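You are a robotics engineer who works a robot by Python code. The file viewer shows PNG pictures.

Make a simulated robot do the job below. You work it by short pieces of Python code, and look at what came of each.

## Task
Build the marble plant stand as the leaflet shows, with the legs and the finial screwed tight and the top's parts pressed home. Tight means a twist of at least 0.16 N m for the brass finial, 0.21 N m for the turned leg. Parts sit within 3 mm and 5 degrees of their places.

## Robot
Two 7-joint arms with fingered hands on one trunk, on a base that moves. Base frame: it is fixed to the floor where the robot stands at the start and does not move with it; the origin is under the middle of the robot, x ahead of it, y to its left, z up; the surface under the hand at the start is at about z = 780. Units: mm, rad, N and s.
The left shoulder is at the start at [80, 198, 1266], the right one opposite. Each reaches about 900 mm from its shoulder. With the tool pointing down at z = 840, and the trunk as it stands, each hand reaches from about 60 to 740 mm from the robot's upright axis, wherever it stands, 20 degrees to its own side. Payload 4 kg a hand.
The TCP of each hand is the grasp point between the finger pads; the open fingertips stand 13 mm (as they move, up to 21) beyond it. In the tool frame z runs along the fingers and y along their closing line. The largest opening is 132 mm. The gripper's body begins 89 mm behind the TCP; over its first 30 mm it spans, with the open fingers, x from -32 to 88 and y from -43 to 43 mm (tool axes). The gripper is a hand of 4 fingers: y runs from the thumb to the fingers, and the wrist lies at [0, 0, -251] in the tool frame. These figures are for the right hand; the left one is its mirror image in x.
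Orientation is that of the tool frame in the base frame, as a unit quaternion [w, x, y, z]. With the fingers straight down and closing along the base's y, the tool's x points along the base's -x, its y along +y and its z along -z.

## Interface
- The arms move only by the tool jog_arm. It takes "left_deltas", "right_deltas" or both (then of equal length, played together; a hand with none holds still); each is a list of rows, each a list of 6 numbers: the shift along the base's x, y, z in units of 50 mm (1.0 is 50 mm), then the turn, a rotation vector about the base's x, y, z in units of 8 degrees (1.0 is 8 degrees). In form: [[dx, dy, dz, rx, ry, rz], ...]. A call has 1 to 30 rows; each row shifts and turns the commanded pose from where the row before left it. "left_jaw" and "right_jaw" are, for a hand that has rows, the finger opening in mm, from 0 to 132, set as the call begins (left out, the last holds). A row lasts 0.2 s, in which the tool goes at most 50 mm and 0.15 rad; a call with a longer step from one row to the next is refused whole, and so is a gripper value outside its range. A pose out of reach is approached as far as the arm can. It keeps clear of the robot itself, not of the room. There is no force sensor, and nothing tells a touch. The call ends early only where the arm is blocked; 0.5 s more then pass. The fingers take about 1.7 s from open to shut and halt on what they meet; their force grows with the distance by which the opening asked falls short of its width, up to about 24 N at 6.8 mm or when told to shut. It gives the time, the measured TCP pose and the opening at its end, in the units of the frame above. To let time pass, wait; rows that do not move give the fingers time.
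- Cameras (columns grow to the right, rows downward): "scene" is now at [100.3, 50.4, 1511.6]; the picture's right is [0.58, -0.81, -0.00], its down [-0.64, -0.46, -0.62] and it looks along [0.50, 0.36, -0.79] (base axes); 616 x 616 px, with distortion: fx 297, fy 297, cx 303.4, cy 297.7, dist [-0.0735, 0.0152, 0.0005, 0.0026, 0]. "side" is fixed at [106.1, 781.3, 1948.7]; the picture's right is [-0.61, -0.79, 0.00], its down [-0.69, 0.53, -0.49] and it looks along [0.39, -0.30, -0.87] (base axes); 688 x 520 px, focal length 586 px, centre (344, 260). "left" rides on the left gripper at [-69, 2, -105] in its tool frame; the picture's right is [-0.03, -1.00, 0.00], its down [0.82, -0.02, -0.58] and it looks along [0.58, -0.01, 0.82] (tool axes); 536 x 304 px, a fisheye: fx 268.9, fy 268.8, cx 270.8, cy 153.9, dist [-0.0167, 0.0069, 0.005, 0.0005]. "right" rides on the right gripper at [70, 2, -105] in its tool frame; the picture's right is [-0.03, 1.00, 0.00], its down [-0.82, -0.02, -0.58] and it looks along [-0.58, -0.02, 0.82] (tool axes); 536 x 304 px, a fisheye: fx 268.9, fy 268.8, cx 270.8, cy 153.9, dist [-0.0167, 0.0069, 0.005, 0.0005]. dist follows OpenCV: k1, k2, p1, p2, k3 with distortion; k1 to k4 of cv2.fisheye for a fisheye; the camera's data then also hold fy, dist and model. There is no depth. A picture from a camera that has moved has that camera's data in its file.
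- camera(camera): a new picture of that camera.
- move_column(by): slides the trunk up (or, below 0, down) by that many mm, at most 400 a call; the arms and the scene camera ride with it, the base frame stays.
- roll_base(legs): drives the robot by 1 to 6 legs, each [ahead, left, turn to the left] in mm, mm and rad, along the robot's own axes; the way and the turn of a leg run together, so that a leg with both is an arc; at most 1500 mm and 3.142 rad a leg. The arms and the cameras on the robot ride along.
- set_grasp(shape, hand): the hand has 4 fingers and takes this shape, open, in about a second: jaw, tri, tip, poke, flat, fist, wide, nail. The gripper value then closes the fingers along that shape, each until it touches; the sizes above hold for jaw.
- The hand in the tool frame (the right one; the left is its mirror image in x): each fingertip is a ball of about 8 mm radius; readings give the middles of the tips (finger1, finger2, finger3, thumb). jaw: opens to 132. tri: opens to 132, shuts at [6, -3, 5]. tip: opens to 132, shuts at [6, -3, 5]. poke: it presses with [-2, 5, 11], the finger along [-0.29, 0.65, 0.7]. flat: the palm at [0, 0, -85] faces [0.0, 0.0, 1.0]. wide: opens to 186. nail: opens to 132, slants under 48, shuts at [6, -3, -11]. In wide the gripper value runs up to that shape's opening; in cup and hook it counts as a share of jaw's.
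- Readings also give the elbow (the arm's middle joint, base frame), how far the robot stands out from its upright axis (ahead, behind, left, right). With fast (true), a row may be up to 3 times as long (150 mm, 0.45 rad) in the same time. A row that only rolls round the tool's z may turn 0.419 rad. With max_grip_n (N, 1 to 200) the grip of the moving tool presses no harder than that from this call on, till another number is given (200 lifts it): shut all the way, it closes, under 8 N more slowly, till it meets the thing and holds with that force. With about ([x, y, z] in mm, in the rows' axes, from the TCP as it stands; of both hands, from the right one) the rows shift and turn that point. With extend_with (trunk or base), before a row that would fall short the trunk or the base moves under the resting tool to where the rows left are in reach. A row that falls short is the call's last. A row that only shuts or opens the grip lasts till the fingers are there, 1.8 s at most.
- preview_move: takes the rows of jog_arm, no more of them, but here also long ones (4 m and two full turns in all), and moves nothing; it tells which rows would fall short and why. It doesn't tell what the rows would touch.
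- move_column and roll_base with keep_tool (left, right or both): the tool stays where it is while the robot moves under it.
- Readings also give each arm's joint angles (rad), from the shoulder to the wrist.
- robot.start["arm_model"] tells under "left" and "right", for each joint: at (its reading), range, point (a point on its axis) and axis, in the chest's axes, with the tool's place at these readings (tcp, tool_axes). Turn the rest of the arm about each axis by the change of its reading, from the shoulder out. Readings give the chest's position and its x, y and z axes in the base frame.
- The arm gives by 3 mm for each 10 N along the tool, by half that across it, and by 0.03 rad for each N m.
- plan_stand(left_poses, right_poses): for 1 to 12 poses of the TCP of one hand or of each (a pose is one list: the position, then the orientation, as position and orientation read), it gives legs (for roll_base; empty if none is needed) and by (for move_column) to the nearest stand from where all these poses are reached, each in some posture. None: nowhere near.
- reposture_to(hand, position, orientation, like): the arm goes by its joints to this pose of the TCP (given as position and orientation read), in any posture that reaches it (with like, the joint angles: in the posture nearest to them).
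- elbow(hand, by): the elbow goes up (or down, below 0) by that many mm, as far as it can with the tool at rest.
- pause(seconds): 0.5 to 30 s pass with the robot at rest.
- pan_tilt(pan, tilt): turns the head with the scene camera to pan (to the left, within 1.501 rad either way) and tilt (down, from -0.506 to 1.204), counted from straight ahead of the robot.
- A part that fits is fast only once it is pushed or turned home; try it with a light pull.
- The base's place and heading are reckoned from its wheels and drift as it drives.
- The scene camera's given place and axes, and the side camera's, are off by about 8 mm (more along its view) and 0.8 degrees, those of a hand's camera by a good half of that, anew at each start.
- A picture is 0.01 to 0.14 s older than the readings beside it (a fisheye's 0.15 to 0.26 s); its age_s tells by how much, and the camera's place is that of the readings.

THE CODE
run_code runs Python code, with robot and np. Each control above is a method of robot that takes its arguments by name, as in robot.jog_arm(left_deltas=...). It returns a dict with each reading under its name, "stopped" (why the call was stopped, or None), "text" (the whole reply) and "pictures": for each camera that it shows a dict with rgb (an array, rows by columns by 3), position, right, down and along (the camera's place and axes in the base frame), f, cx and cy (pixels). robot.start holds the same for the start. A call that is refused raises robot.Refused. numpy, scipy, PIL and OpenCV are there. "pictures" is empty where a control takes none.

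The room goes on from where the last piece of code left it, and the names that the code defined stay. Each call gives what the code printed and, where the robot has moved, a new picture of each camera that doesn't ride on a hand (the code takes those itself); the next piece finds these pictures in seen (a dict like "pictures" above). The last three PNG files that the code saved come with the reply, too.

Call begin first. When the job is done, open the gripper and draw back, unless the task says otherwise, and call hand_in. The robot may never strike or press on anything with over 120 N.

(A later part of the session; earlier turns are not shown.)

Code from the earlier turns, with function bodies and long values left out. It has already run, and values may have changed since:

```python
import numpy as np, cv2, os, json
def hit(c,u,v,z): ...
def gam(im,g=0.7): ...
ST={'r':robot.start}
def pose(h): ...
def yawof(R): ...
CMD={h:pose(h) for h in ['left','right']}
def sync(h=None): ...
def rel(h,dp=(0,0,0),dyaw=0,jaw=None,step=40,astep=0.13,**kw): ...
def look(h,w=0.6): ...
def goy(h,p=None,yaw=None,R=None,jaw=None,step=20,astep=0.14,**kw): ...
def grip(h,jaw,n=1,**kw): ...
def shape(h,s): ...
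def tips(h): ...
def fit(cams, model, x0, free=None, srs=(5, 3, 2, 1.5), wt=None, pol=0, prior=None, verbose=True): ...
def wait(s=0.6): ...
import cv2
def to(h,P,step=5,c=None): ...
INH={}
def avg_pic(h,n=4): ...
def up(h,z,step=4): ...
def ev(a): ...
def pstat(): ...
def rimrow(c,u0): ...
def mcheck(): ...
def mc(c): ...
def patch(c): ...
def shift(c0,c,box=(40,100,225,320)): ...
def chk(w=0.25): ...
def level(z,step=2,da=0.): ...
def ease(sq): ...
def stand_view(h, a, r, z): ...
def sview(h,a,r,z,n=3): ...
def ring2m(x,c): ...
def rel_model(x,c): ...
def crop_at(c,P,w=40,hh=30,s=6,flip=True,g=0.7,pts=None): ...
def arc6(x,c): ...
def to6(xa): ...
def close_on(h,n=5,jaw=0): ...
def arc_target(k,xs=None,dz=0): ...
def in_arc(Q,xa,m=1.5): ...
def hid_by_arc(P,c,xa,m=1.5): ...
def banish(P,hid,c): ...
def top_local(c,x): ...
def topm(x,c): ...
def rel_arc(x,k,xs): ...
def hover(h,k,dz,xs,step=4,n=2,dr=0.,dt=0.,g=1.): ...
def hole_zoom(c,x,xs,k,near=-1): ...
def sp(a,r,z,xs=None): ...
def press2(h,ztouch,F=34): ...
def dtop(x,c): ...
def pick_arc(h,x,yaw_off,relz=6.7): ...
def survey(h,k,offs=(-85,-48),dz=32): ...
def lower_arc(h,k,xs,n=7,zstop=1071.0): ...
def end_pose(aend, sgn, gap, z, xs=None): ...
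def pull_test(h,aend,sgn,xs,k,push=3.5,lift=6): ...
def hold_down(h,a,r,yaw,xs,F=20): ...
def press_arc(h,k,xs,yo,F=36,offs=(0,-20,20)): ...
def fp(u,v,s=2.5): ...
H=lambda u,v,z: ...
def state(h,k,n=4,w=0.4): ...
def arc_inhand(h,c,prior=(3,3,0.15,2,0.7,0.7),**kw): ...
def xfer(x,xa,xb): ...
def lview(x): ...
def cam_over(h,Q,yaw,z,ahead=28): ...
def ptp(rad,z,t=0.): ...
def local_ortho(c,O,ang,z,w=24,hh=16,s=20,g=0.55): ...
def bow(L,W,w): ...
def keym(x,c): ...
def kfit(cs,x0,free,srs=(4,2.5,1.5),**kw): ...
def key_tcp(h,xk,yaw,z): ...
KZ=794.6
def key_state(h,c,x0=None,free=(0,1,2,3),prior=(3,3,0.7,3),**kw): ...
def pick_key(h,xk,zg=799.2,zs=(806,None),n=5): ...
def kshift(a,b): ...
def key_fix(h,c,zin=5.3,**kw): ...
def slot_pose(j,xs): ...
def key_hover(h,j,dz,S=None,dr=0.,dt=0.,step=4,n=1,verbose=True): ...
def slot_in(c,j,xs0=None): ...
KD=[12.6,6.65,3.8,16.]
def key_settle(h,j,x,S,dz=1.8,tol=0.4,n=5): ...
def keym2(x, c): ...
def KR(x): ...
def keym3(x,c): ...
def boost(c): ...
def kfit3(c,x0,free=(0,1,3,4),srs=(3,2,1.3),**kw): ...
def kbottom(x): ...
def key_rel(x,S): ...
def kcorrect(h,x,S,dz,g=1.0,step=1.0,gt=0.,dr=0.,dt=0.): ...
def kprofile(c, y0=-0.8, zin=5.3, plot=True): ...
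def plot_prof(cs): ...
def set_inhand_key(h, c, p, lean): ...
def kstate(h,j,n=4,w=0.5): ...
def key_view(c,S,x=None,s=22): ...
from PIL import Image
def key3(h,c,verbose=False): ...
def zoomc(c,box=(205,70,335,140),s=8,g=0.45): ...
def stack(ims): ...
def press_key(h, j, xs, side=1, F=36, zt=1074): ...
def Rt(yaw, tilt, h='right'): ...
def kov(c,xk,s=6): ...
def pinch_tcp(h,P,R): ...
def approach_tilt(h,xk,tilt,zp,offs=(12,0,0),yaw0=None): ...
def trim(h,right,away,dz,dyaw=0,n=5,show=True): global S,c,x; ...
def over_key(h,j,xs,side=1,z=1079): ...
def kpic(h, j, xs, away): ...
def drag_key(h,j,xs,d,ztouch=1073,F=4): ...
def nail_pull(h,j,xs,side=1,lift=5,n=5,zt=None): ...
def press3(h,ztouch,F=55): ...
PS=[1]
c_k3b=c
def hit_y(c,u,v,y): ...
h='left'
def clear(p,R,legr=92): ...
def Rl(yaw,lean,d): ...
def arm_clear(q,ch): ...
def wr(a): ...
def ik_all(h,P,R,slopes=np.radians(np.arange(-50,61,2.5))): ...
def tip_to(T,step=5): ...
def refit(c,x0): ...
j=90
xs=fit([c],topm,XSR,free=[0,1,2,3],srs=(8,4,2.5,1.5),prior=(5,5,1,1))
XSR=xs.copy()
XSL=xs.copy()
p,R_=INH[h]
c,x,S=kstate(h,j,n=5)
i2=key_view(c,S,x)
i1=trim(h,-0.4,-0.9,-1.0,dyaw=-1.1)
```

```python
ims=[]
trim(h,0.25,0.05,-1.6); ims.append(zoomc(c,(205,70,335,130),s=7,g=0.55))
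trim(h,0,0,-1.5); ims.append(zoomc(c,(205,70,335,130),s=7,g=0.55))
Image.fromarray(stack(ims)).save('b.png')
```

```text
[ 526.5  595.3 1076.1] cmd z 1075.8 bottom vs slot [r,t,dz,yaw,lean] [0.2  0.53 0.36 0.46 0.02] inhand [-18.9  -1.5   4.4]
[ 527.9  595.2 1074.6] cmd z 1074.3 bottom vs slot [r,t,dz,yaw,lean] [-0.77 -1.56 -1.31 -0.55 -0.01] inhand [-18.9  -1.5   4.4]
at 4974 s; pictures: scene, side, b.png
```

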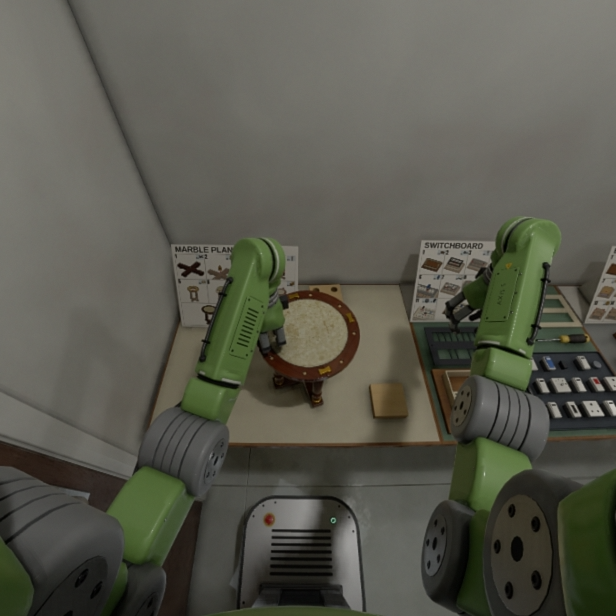

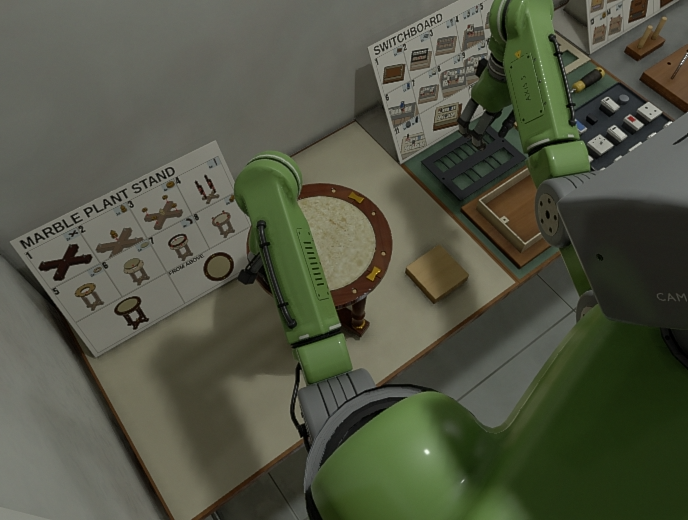

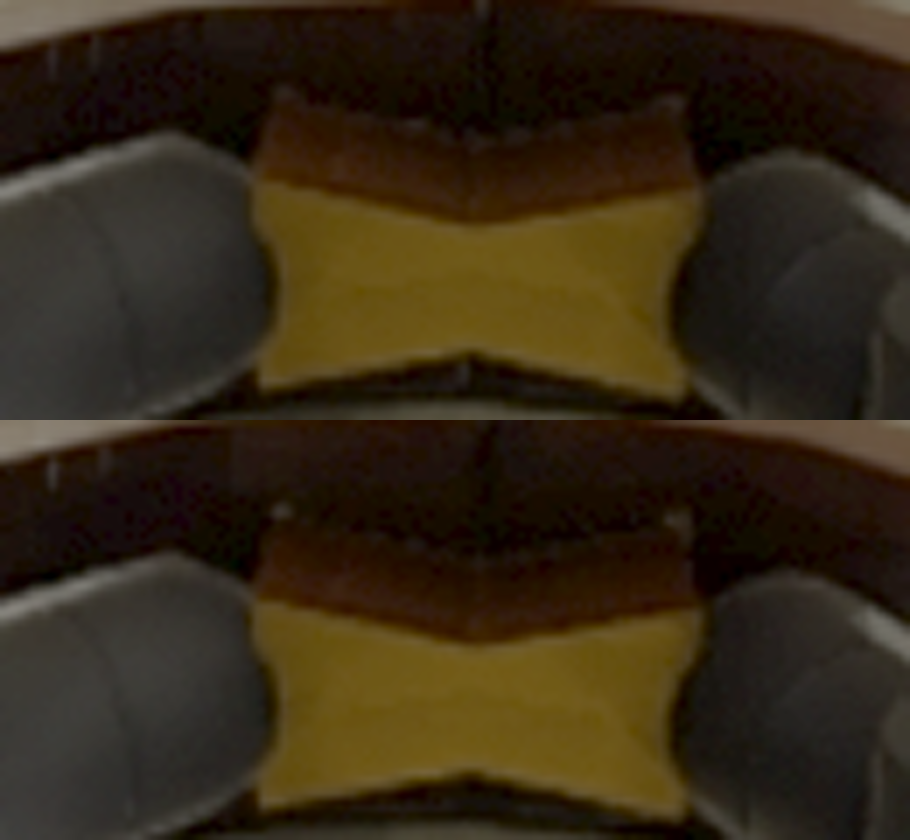

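```python
ims=[]
trim(h,0,0,-1.5); ims.append(zoomc(c,(205,70,335,130),s=7,g=0.55))
trim(h,0,0,-1.5); ims.append(zoomc(c,(205,70,335,130),s=7,g=0.55)); print(tips(h))
Image.fromarray(stack(ims)).save('b.png')
```

```text
[ 526.9  594.  1073.3] cmd z 1072.8 bottom vs slot [r,t,dz,yaw,lean] [-0.46  0.3  -2.31  0.32 -0.03] inhand [-18.9  -1.5   4.4]
[ 527.9  594.5 1071.1] cmd z 1071.3 bottom vs slot [r,t,dz,yaw,lean] [-0.55 -0.54 -3.58  0.01 -0.05] inhand [-18.9  -1.5   4.4]
[[-17.7  17.2   5.2]
 [ 17.6   8.4   2.1]
 [ 17.3 -11.    3.4]
 [-19.2 -20.4   4.5]]
at 4976 s; pictures: scene, side, b.png
```

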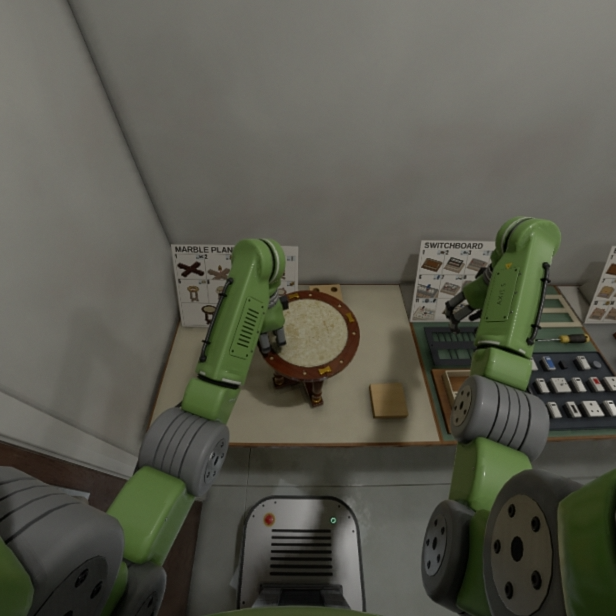

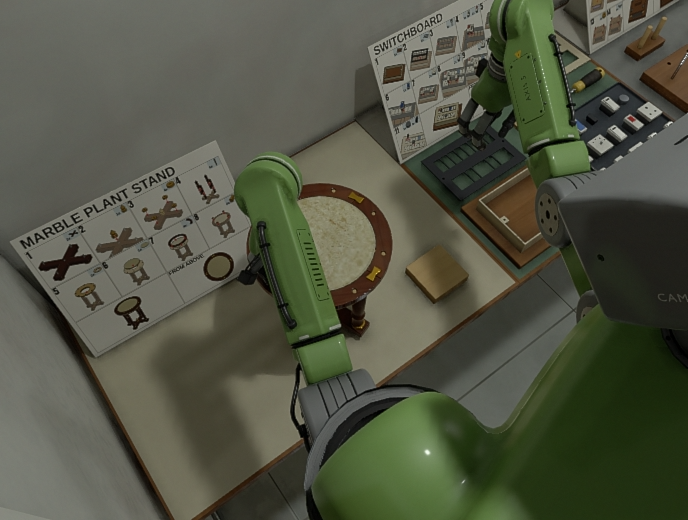

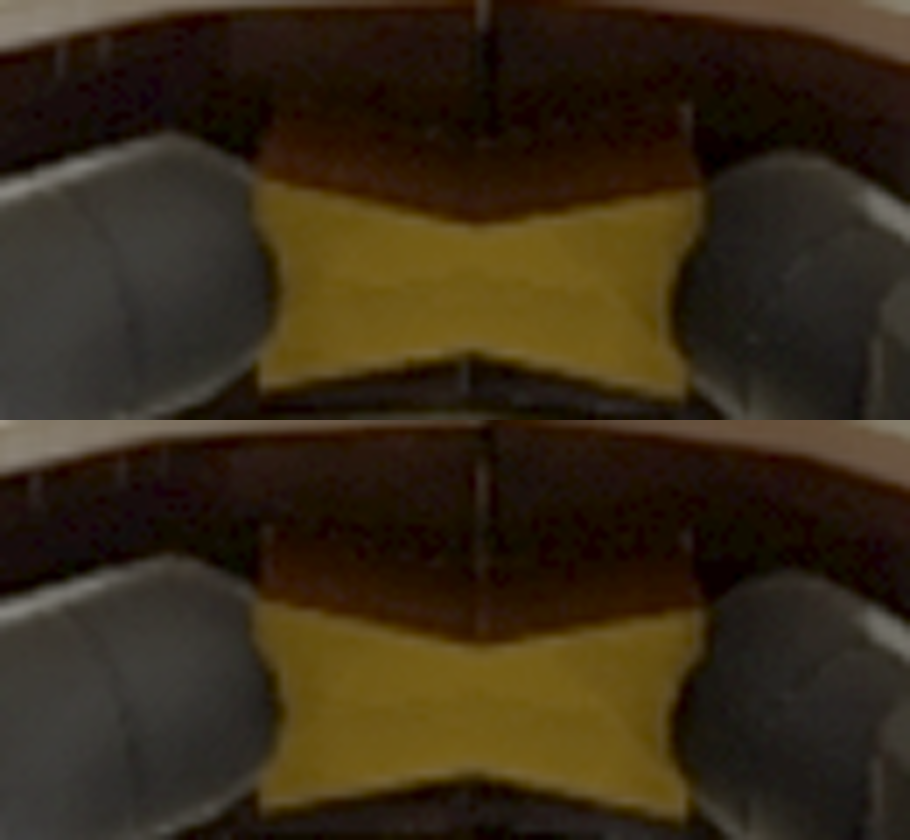

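```python
grip(h,34); wait(0.6); c=avg_pic(h,4); print(c['kp'],ST['r'][h+'_width'])
Image.fromarray(zoomc(c,(205,70,335,130),s=7,g=0.55)).save('b.png')
```

```text
[ 527.47  594.4  1070.89] 35.9
at 4978 s; pictures: scene, side, b.png
```

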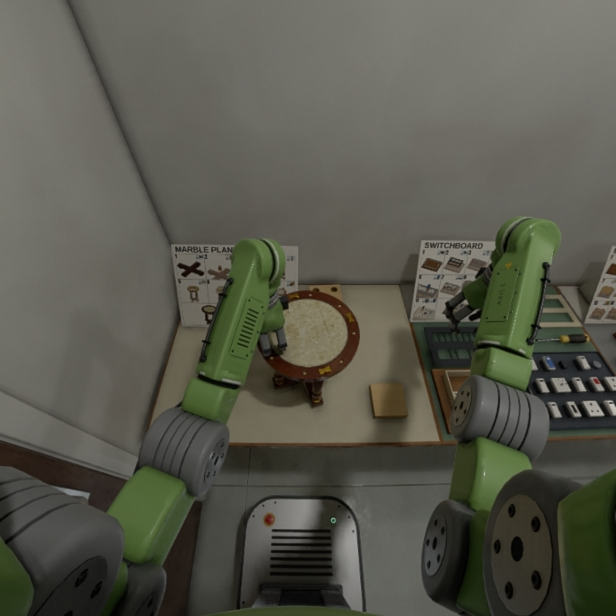

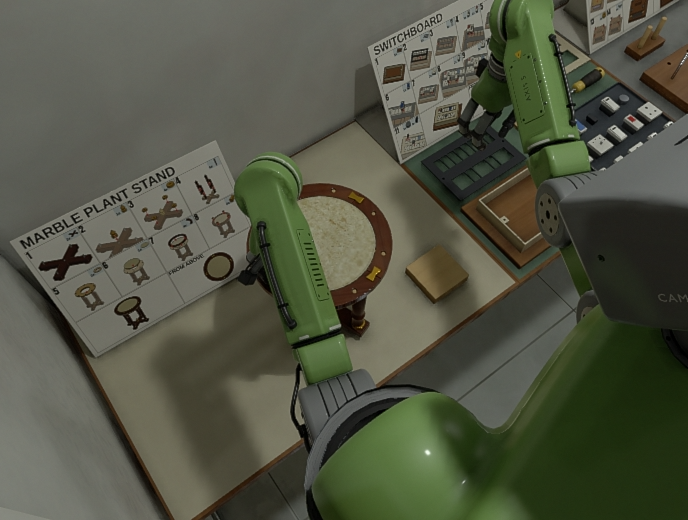

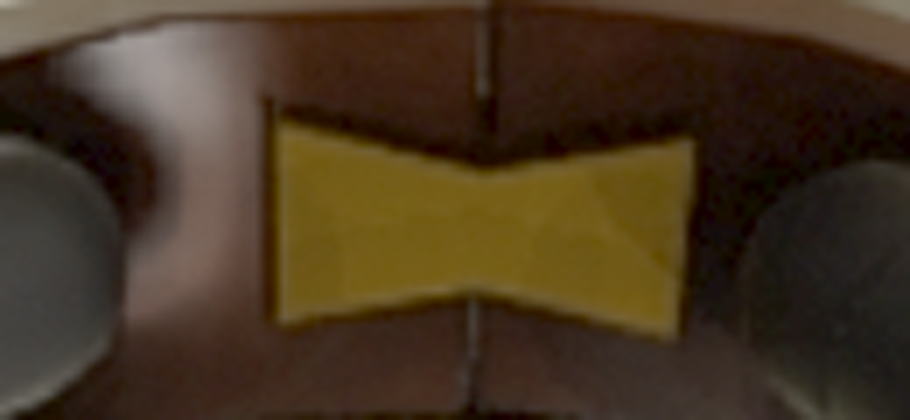

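```python
up(h,1090); grip(h,0,max_grip_n=8); grip('right',0,max_grip_n=8)
wait(0.3); c=avg_pic(h,3); xs=fit([c],topm,XSR,free=[0,1,2,3],prior=(2,2,0.5,0.5))
goy('right',[580,300,1105],60,step=20); hold_down('right',-90,70,100,XSR,F=20)
PS[0]=-1; over_key(h,90,xs,side=-1,z=1086); over_key(h,90,xs,side=-1,z=1080); cp=press3(h,1074.5,52); print(tips(h)); up(h,1090)
Image.fromarray(zoomc(cp,(170,100,370,210),s=5,g=0.55)).save('a.png')
```

```text
fit [ 559.61  504.78 1041.49   18.77    0.      0.  ] n 189 med px 0.32
press right [(1072.3, -1), (1071.9, 7), (1071.8, 17), (1071.7, 22)]
press (tip z, N) left [(1069.8, 0), (1068.4, 3), (1068.3, 9), (1067.9, 16), (1068.2, 22), (1068.1, 30), (1068.5, 39), (1068.1, 45), (1067.8, 52)]
[[-18.6   6.6   5.4]
 [ 17.8   6.5   3.2]
 [ 18.8  -5.6   3.2]
 [-19.1  -5.6   6.1]]
at 5020 s; pictures: scene, side, a.png
```

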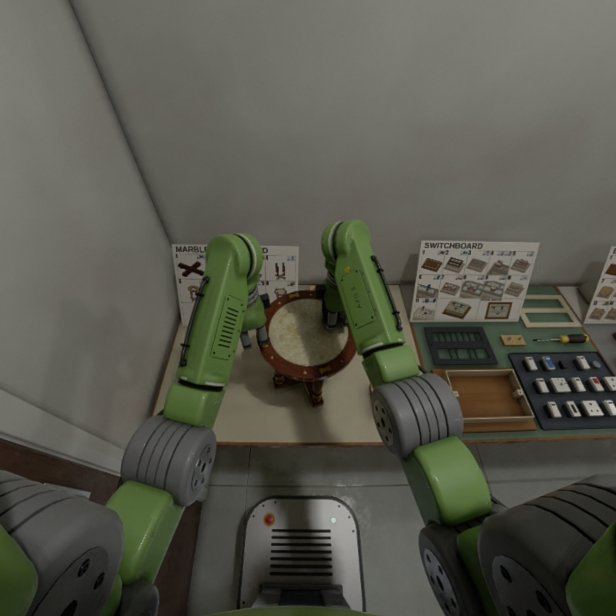

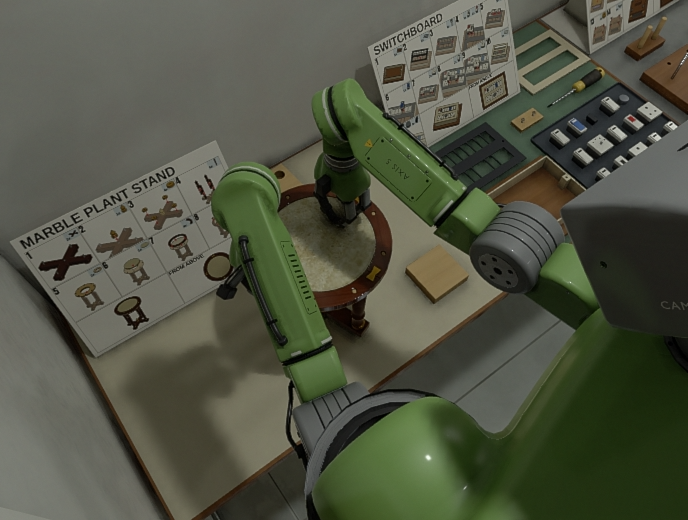

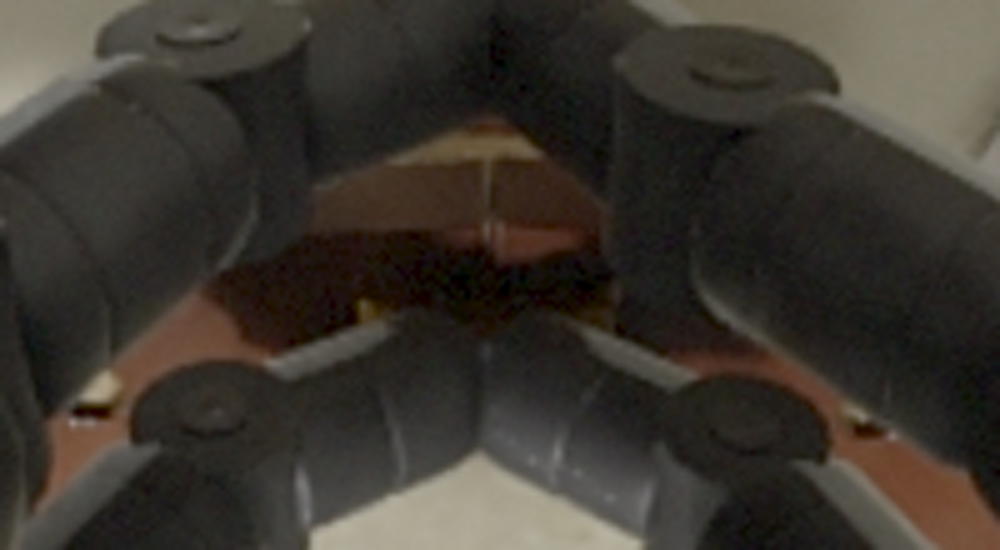

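```python
up('right',1095); hold_down('left',135,72,150,XSL,F=20)
h='right'; PS[0]=1; ims=[]
goy(h,sp(-30,133,1098),50,step=12); goy(h,sp(0,133,1090),18.7,step=8)
wait(0.3); c=avg_pic(h,3); xs=fit([c],topm,XSR,free=[0,1,2,3],srs=(6,4,2.5,1.5),prior=(3,3,1,0.7))
over_key(h,0,xs,z=1084); over_key(h,0,xs,z=1080); cp=press3(h,1074.5,52); print(tips(h)); up(h,1095); ims.append(zoomc(cp,(165,55,365,145),s=5,g=0.55))
goy(h,sp(-45,140,1098),-26,step=15); goy(h,sp(-90,133,1090),-71.3,step=12)
wait(0.3); c=avg_pic(h,3); xs=fit([c],topm,XSR,free=[0,1,2,3],srs=(6,4,2.5,1.5),prior=(3,3,1,0.7))
over_key(h,-90,xs,z=1084); over_key(h,-90,xs,z=1080); cp=press3(h,1074.5,52); print(tips(h)); up(h,1095); ims.append(zoomc(cp,(165,55,365,145),s=5,g=0.55))
Image.fromarray(stack(ims)).save('a.png')
```

```text
press left [(1072.3, 8), (1072.2, 18), (1071.9, 27)]
NOTE: ['right hand out of reach, approached as far as the arm can: row 7 (row 7: the arm would meet the other arm; short by 6.0 mm and 0.052 rad)']
Traceback (most recent call last):
  File "code420", line 3, in <module>
    goy(h,sp(-30,133,1098),50,step=12); goy(h,sp(0,133,1090),18.7,step=8)
                                        ~~~^^^^^^^^^^^^^^^^^^^^^^^^^^^^^^
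  File "code31", line 4, in goy
    def goy(h,p=None,yaw=None,R=None,jaw=None,step=20,astep=0.14,**kw): return _goy(h,p,yaw,R,jaw,step,astep,**kw)
                                                                               ~~~~^^^^^^^^^^^^^^^^^^^^^^^^^^^^^^^
  File "code13", line 22, in goy
    return jog(h,rows,jaw,**kw)
  File "code6", line 12, in jog
    sync(h); raise Short(str(r.get('stopped'))+str(odd))
             ^^^^^^^^^^^^^^^^^^^^^^^^^^^^^^^^^^^^^^^^^^^
Short: None['right hand out of reach, approached as far as the arm can: row 7 (row 7: the arm would meet the other arm; short by 6.0 mm and 0.052 rad)']
at 5036 s; pictures: scene, side
```

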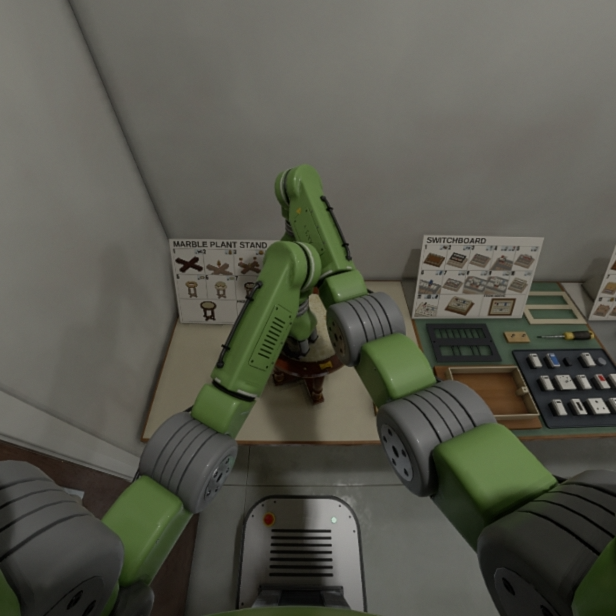

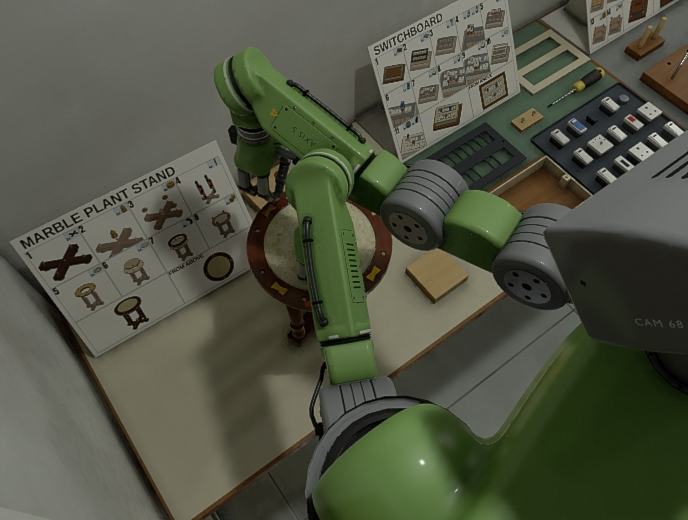

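```python
sync('right'); print(pose('right')[0]); goy('right',sp(-20,135,1098),30,step=8)
up('left',1090); hold_down('left',98,82,118,XSL,F=20)
h='right'; PS[0]=1; ims=[]
goy(h,sp(0,133,1090),18.7,step=8)
wait(0.3); c=avg_pic(h,3); xs=fit([c],topm,XSR,free=[0,1,2,3],srs=(6,4,2.5,1.5),prior=(3,3,1,0.7))
over_key(h,0,xs,z=1084); over_key(h,0,xs,z=1080); cp=press3(h,1074.5,52); print(tips(h)); up(h,1095); ims.append(zoomc(cp,(165,55,365,145),s=5,g=0.55))
Image.fromarray(stack(ims)).save('a.png')
```

```text
[ 686.9  526.9 1094.8]
press left [(1072.3, 3), (1072.0, 12), (1072.0, 22)]
fit [ 560.39  503.84 1041.24   19.19    0.      0.  ] n 116 med px 0.26
press (tip z, N) right [(1068.9, 0), (1069.0, 9), (1068.9, 17), (1068.8, 25), (1068.6, 32), (1067.1, 35), (1068.5, 43), (1068.5, 51)]
[[ 18.2   3.9   3.2]
 [-18.5   5.3   5.5]
 [-17.9  -6.3   4.8]
 [ 17.9  -7.2   3.6]]
at 5066 s; pictures: scene, side, a.png
```

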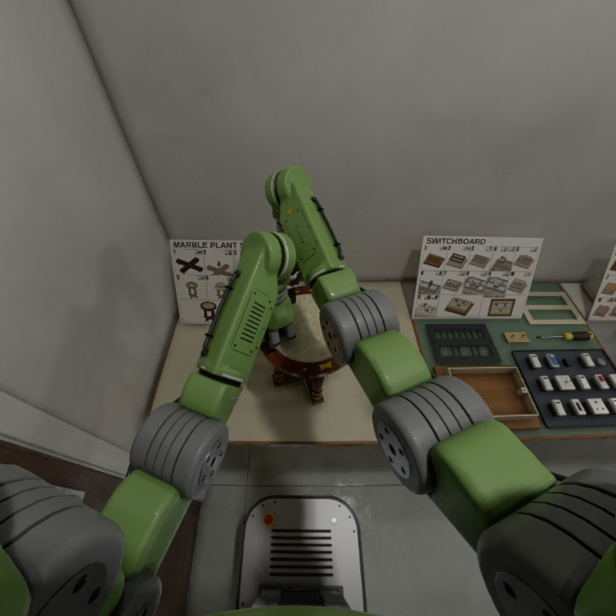

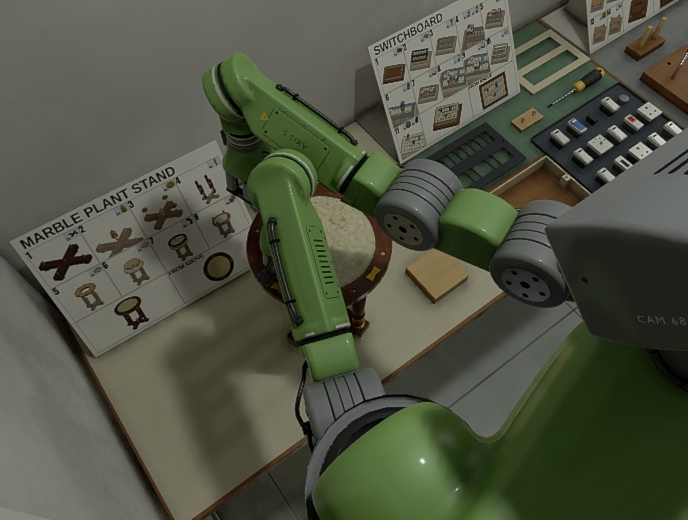

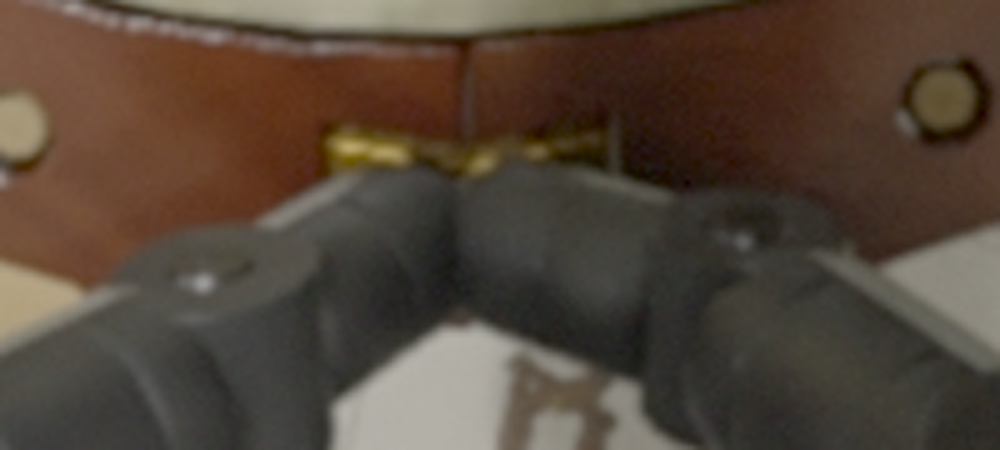

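```python
ims=[]
goy(h,sp(-45,140,1098),-26,step=15); goy(h,sp(-90,133,1090),-71.3,step=12)
wait(0.3); c=avg_pic(h,3); xs=fit([c],topm,XSR,free=[0,1,2,3],srs=(6,4,2.5,1.5),prior=(3,3,1,0.7))
over_key(h,-90,xs,z=1084); over_key(h,-90,xs,z=1080); cp=press3(h,1074.5,52); print(tips(h)); up(h,1095); ims.append(zoomc(cp,(165,55,365,145),s=5,g=0.55))
Image.fromarray(stack(ims)).save('a.png')
```

```text
fit [ 561.02  502.61 1041.45   18.38    0.      0.  ] n 117 med px 0.23
press (tip z, N) right [(1069.4, 2), (1068.5, 7), (1067.9, 13), (1067.8, 21), (1067.7, 29), (1067.5, 36), (1068.8, 45), (1068.5, 53)]
[[ 18.7   5.    3.7]
 [-18.5   5.3   5.5]
 [-17.9  -6.3   4.8]
 [ 17.7  -7.1   4.6]]
at 5086 s; pictures: scene, side, a.png
```

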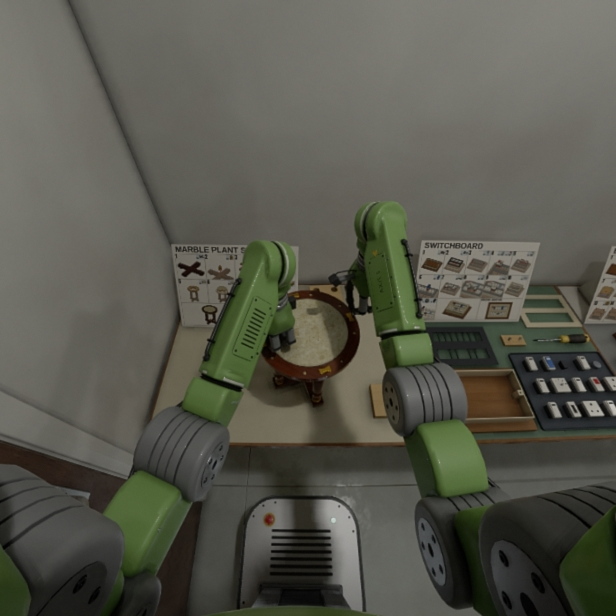

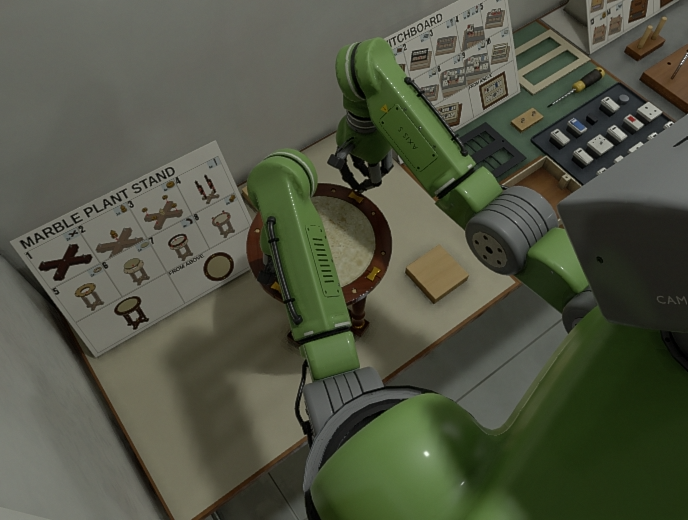

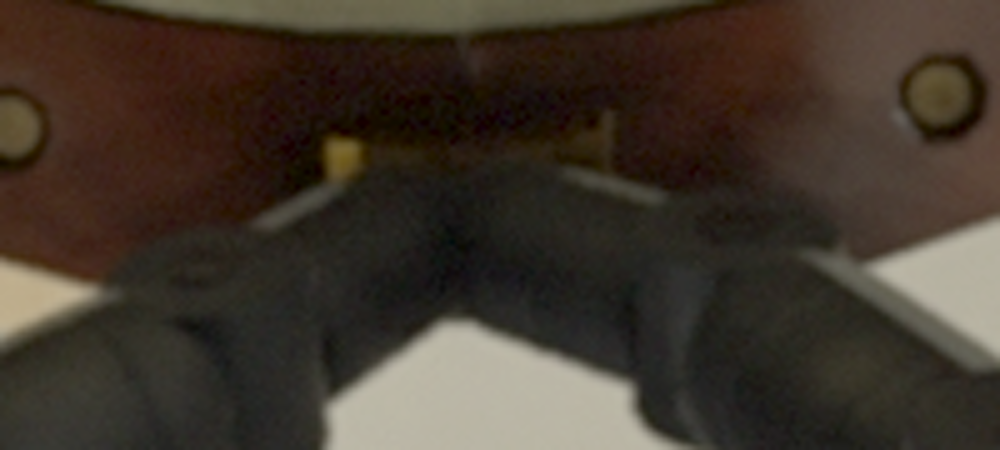

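```python
goy('right',[580,230,1110],-20,step=15)
up('left',1090); goy('left',sp(0,0,1088),90,step=10); to('left',sp(0,0,1080),step=3); press2('left',1072,45); up('left',1100)
grip('left',110); goy('left',[600,600,1140],70,step=12)
wait(0.4); c=avg_pic('left',4); xs=fit([c],topm,XSR,free=[0,1,2,3],srs=(6,4,2.5,1.5),prior=(3,3,1,0.7))
Image.fromarray(cv2.resize(gam(c['rgb'],0.7),None,fx=2,fy=2,interpolation=cv2.INTER_CUBIC)).save('a.png')
```

```text
press left [(1073.4, 3), (1072.0, 8), (1071.4, 16), (1071.3, 22), (1071.5, 28), (1071.3, 33), (1071.8, 41), (1071.8, 47)]
fit [ 560.4   505.15 1042.04   19.46    0.      0.  ] n 360 med px 0.27
at 5112 s; pictures: scene, side, a.png
```

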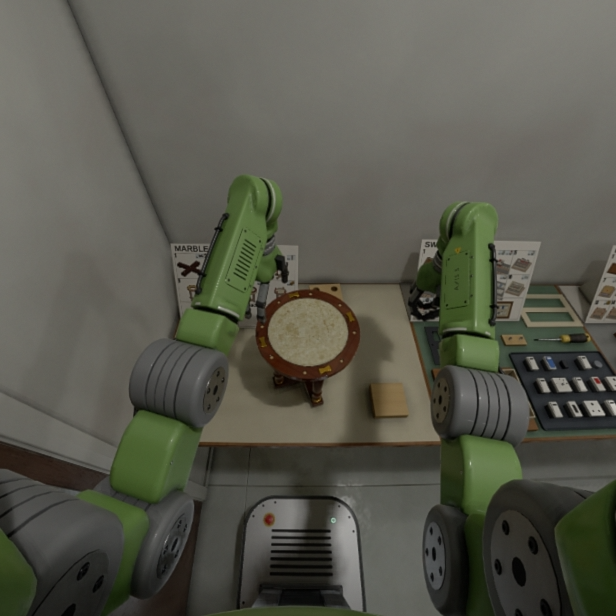

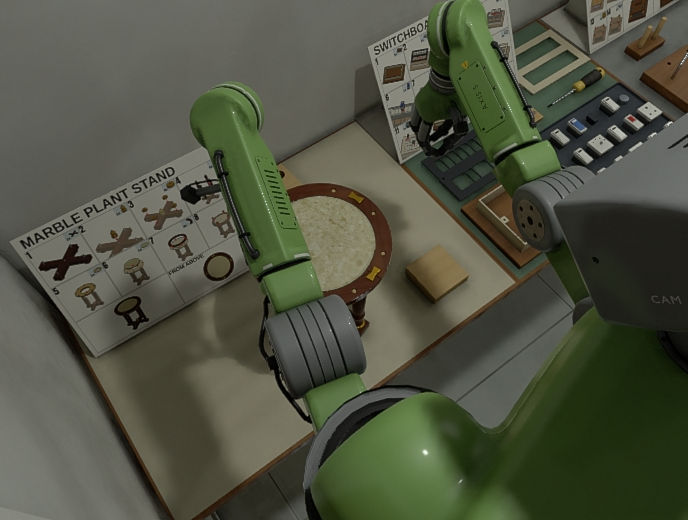

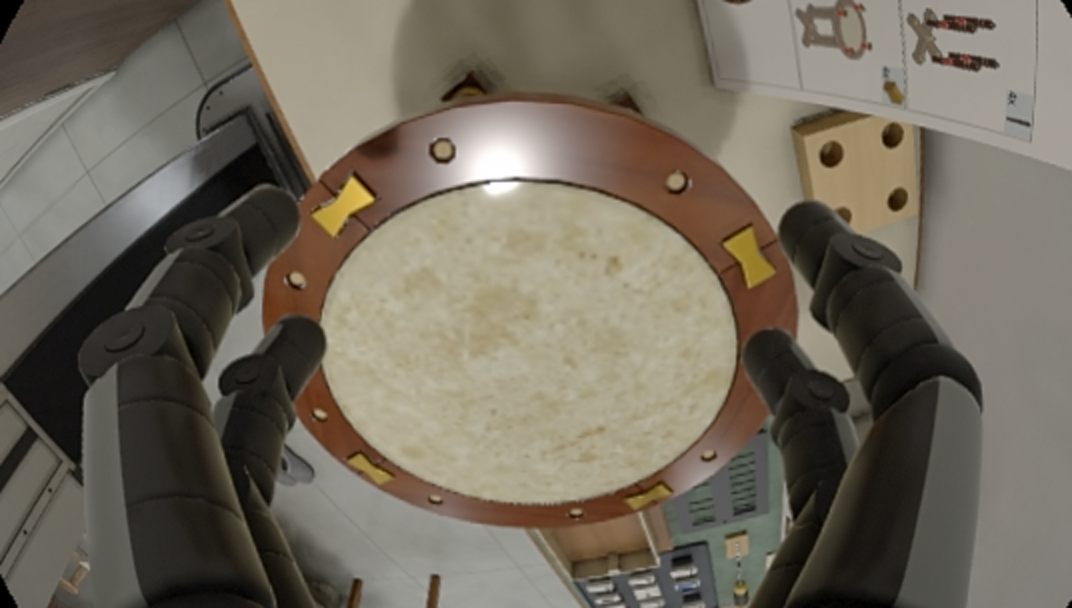

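```python
h='left'; goy(h,[590,740,1100],75,step=15); R=Rt(75,12,'left'); goy(h,[590,730,965],R=R,step=15); wait(0.4); c1=avg_pic(h,5); print(c1['position'])
goy(h,[590,730,850],R=Rt(75,5,'left'),step=15); wait(0.4); c2=avg_pic(h,5)
Image.fromarray(cv2.resize(gam(c1['rgb'][130:],0.7),None,fx=2.5,fy=2.5,interpolation=cv2.INTER_CUBIC)).save('a.png')
Image.fromarray(cv2.resize(gam(c2['rgb'],0.6),None,fx=2,fy=2,interpolation=cv2.INTER_CUBIC)).save('b.png')
```

```text
[ 612.71  815.09 1044.98]
at 5121 s; pictures: scene, side, a.png, b.png
```

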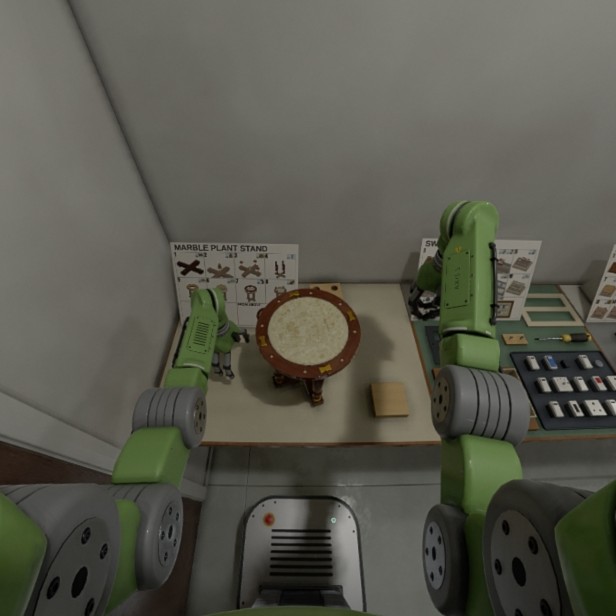

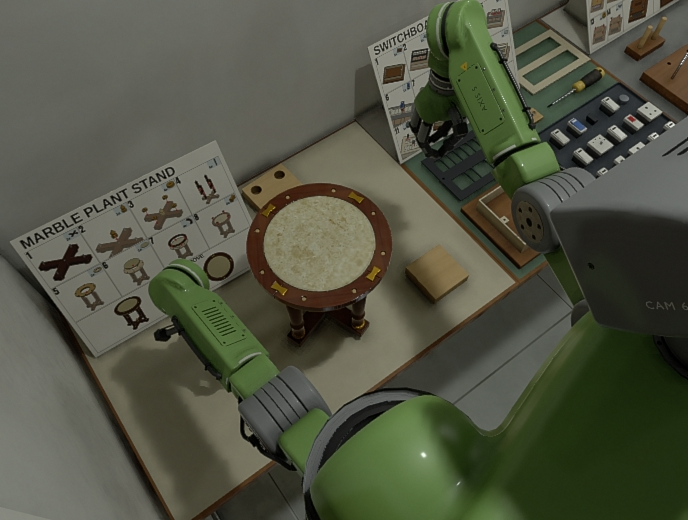

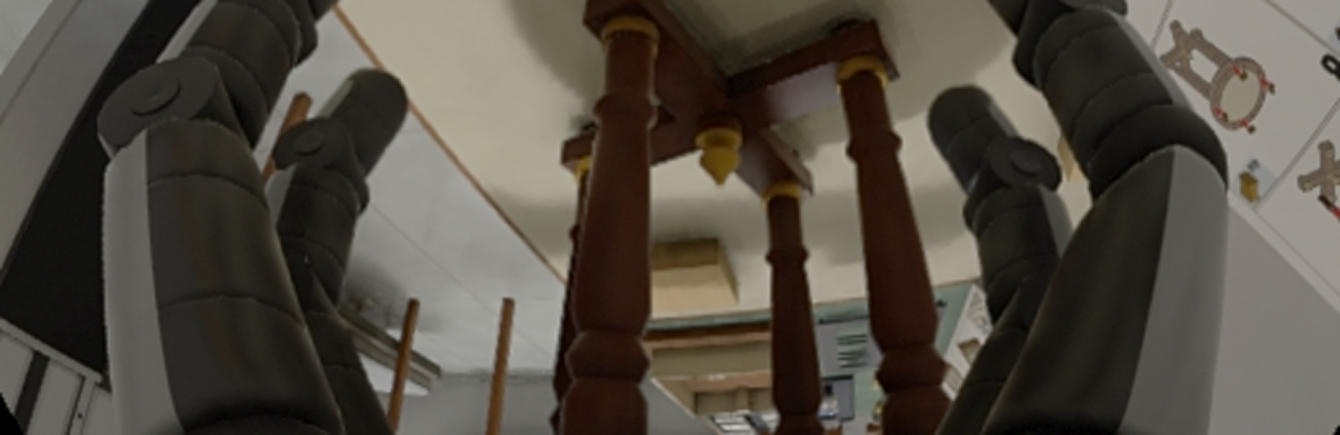

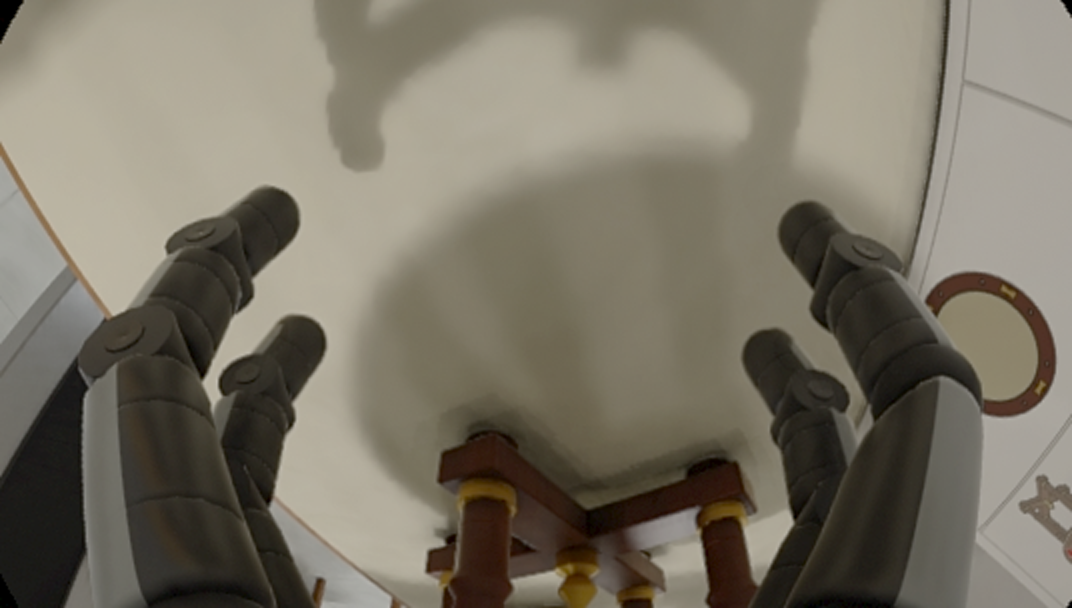

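```python
goy(h,[580,720,1030],R=Rt(85,14,'left'),step=15,jaw=132); wait(0.6); c1=avg_pic(h,5); print(c1['position'])
im=gam(np.ascontiguousarray(c1['rgb'][170:304,90:450][::-1,::-1]),0.65)
Image.fromarray(cv2.resize(im,None,fx=3.6,fy=3.6,interpolation=cv2.INTER_CUBIC)).save('a.png')
```

```text
[ 588.39  807.1  1107.01]
at 5125 s; pictures: scene, side, a.png
```

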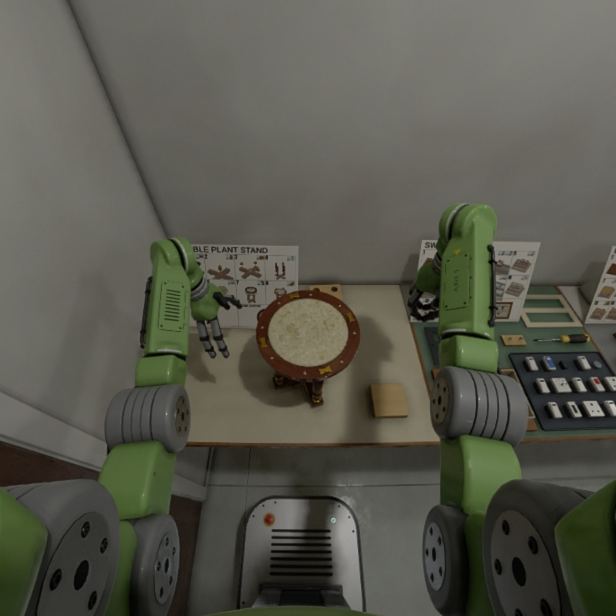

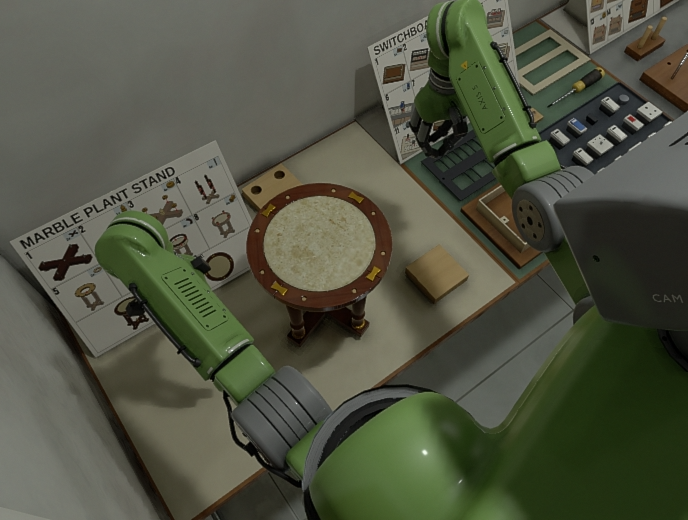

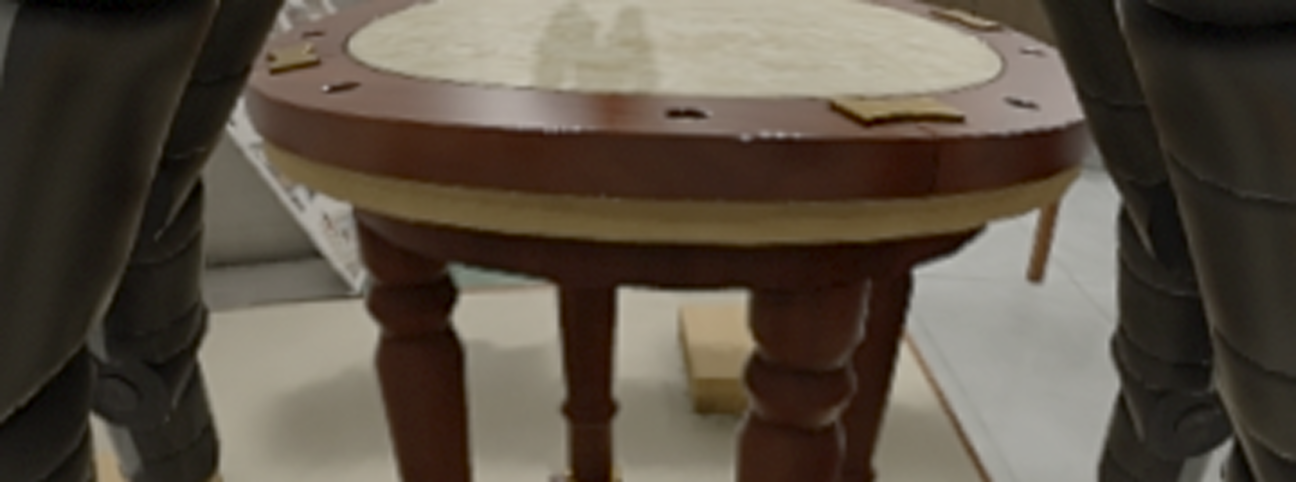

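```python
def src(u,v): return 449.5-u/3.6, 303.5-v/3.6
def hit_cyl(c,u,v,r):
    C=np.array(c['position']); A=hit(c,u,v,900); d=(A-C)/np.linalg.norm(A-C); o=C[:2]-xs[:2]; a=d[:2]@d[:2]; b=o@d[:2]; t=(-b-np.sqrt(b*b-a*(o@o-r*r)))/a; return C+t*d
g=c1['rgb'].astype(float)
for uu in (650,700,800,860):
    u=int(round(src(uu,0)[0])); col=g[:,u-2:u+3].mean(1); vs=np.arange(228,280); zs=[hit_cyl(c1,u,v,129.4)[2] for v in vs]
    dd=np.abs(np.diff(np.sqrt(col[vs]),axis=0)).sum(1); pk=[i for i in range(1,len(dd)-1) if dd[i]>=dd[i-1] and dd[i]>dd[i+1] and dd[i]>1.2]
    print(uu,[(round(float(np.average([(zs[k]+zs[k+1])/2 for k in (i-1,i,i+1)],weights=dd[i-1:i+2])),1),round(float(dd[i]),1)) for i in pk])
# key height from the oblique pictures on the table
xd=kfit([c_k3b],np.r_[745.1,418.3,KZ,16.8,0,0,KD],[0,1,3,6,7,8,9]); print(xd[6:])
```

```text
650 [(1033.6, 7.2), (1042.3, 2.9), (1055.8, 7.6), (1063.6, 4.9)]
700 [(1033.5, 8.3), (1037.7, 1.6), (1042.3, 3.9), (1055.8, 8.3), (1058.9, 10.6), (1060.4, 7.3), (1063.4, 4.3)]
800 [(1031.9, 1.9), (1033.5, 8.7), (1038.9, 1.3), (1042.5, 3.9), (1055.6, 10.0), (1063.9, 6.3)]
860 [(1033.5, 11.6), (1042.8, 3.7), (1055.7, 8.0), (1058.3, 4.8), (1060.3, 6.8), (1064.4, 5.8)]
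fit [745.14 417.87 794.6   16.63   0.     0.    12.9    7.02   4.12  13.83] n 51 med px 0.07
[12.9   7.02  4.12 13.83]
at 5125 s; pictures: none, as the robot has not moved
```

```python
goy(h,[560,720,1110],100,step=15); shape(h,'nail'); grip(h,35,max_grip_n=6)
goy('right',[580,300,1105],60,step=20); hold_down('right',-90,70,100,XSR,F=25)
goy(h,sp(90,97,1085),108.7,step=10); wait(0.3); c=avg_pic(h,3); xs=fit([c],topm,XSR,free=[0,1,2,3],srs=(6,4,2.5,1.5),prior=(3,3,1,0.7))
over_key(h,90,xs,1,z=1066); over_key(h,90,xs,1,z=1060); c=look(h,0.3); e0=c['kp'][2]-CMD[h][0][2]; log=[]
for i in range(9):
    rel(h,[0,0,-1.0],step=1.0); c=look(h,0.3); f=(c['kp'][2]-CMD[h][0][2]-e0)*3.3; log.append((round(float(c['kp'][2]),1),round(f)))
    if f>3.5: break
print(log); rel(h,[0,0,0.8],step=1); wait(0.3); c0=avg_pic(h,4); print(c0['kp'],tips(h).tolist())
Image.fromarray(zoomc(c0,(195,80,355,140),s=6,g=0.55)).save('a.png')
```

```text
press right [(1071.0, -1), (1070.9, 9), (1070.8, 19), (1071.0, 25)]
fit [ 560.58  505.48 1042.3    18.8     0.      0.  ] n 181 med px 0.36
[(1058.8, -2), (1057.2, -4), (1056.8, -2), (1055.1, -4), (1054.6, -2), (1053.8, -2), (1053.9, 2), (1053.9, 5)]
[ 530.07  596.35 1054.61] [[-18.2, 25.9, -10.4], [18.2, 25.5, -10.2], [18.4, -25.8, -11.2], [-19.0, -24.9, -11.4]]
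at 5163 s; pictures: scene, side, a.png
```

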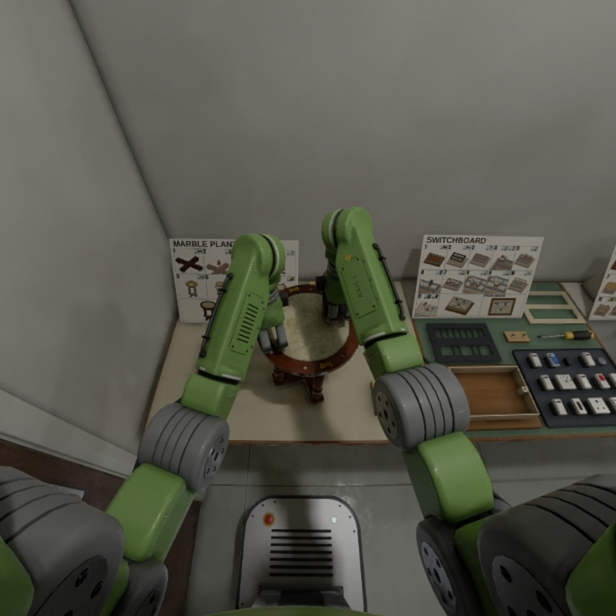

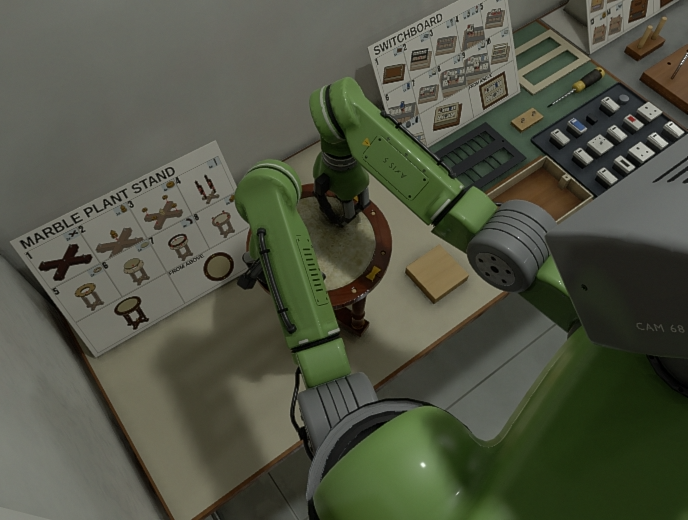

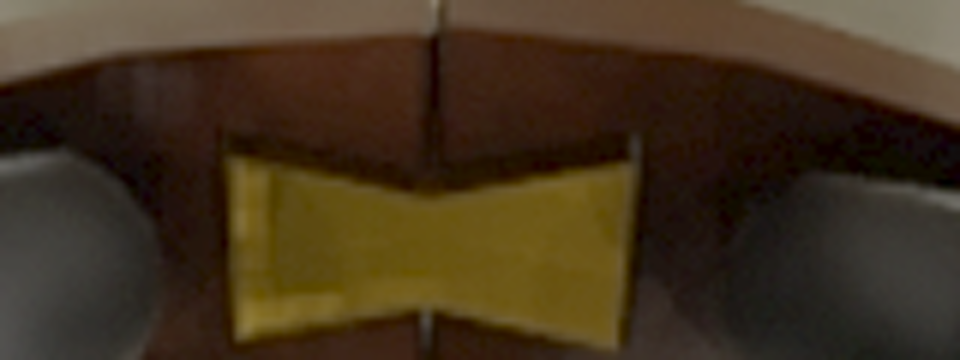

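```python
t_=ev(xs[3]+180); cs=[c0]
for d in (9.5,-9.5):
    rel(h,d*t_,step=1.2); wait(0.4); c=avg_pic(h,4); cs.append(c); print(np.round((c['kp']-c0['kp'])@t_,1),np.round(c['kp'][2],1),tips(h).tolist())
    rel(h,-d*t_,step=1.5); wait(0.4); c=avg_pic(h,4); cs.append(c)
up(h,1075)
def keycrop(c):
    x_=fit([c],topm,xs,free=[0,1],prior=(2,2),verbose=False); S=slot_pose(90,x_)
    return local_ortho(c,S[:3],yawof(c['kR'])+90,S[2]+1,w=24,hh=10,s=18,g=0.55)
ims=[keycrop(k) for k in cs]
Image.fromarray(stack([ims[1],ims[3]])).save('a.png'); Image.fromarray(stack([ims[0],ims[2],ims[4]])).save('b.png')
```

```text
9.6 1054.3 [[-18.0, 25.2, -10.2], [18.2, 25.5, -10.2], [17.7, -24.5, -11.2], [-19.0, -24.9, -11.4]]
-8.4 1054.4 [[-18.5, 26.4, -10.7], [18.2, 25.5, -10.2], [18.3, -25.0, -10.8], [-19.0, -24.9, -11.4]]
at 5174 s; pictures: scene, side, a.png, b.png
```

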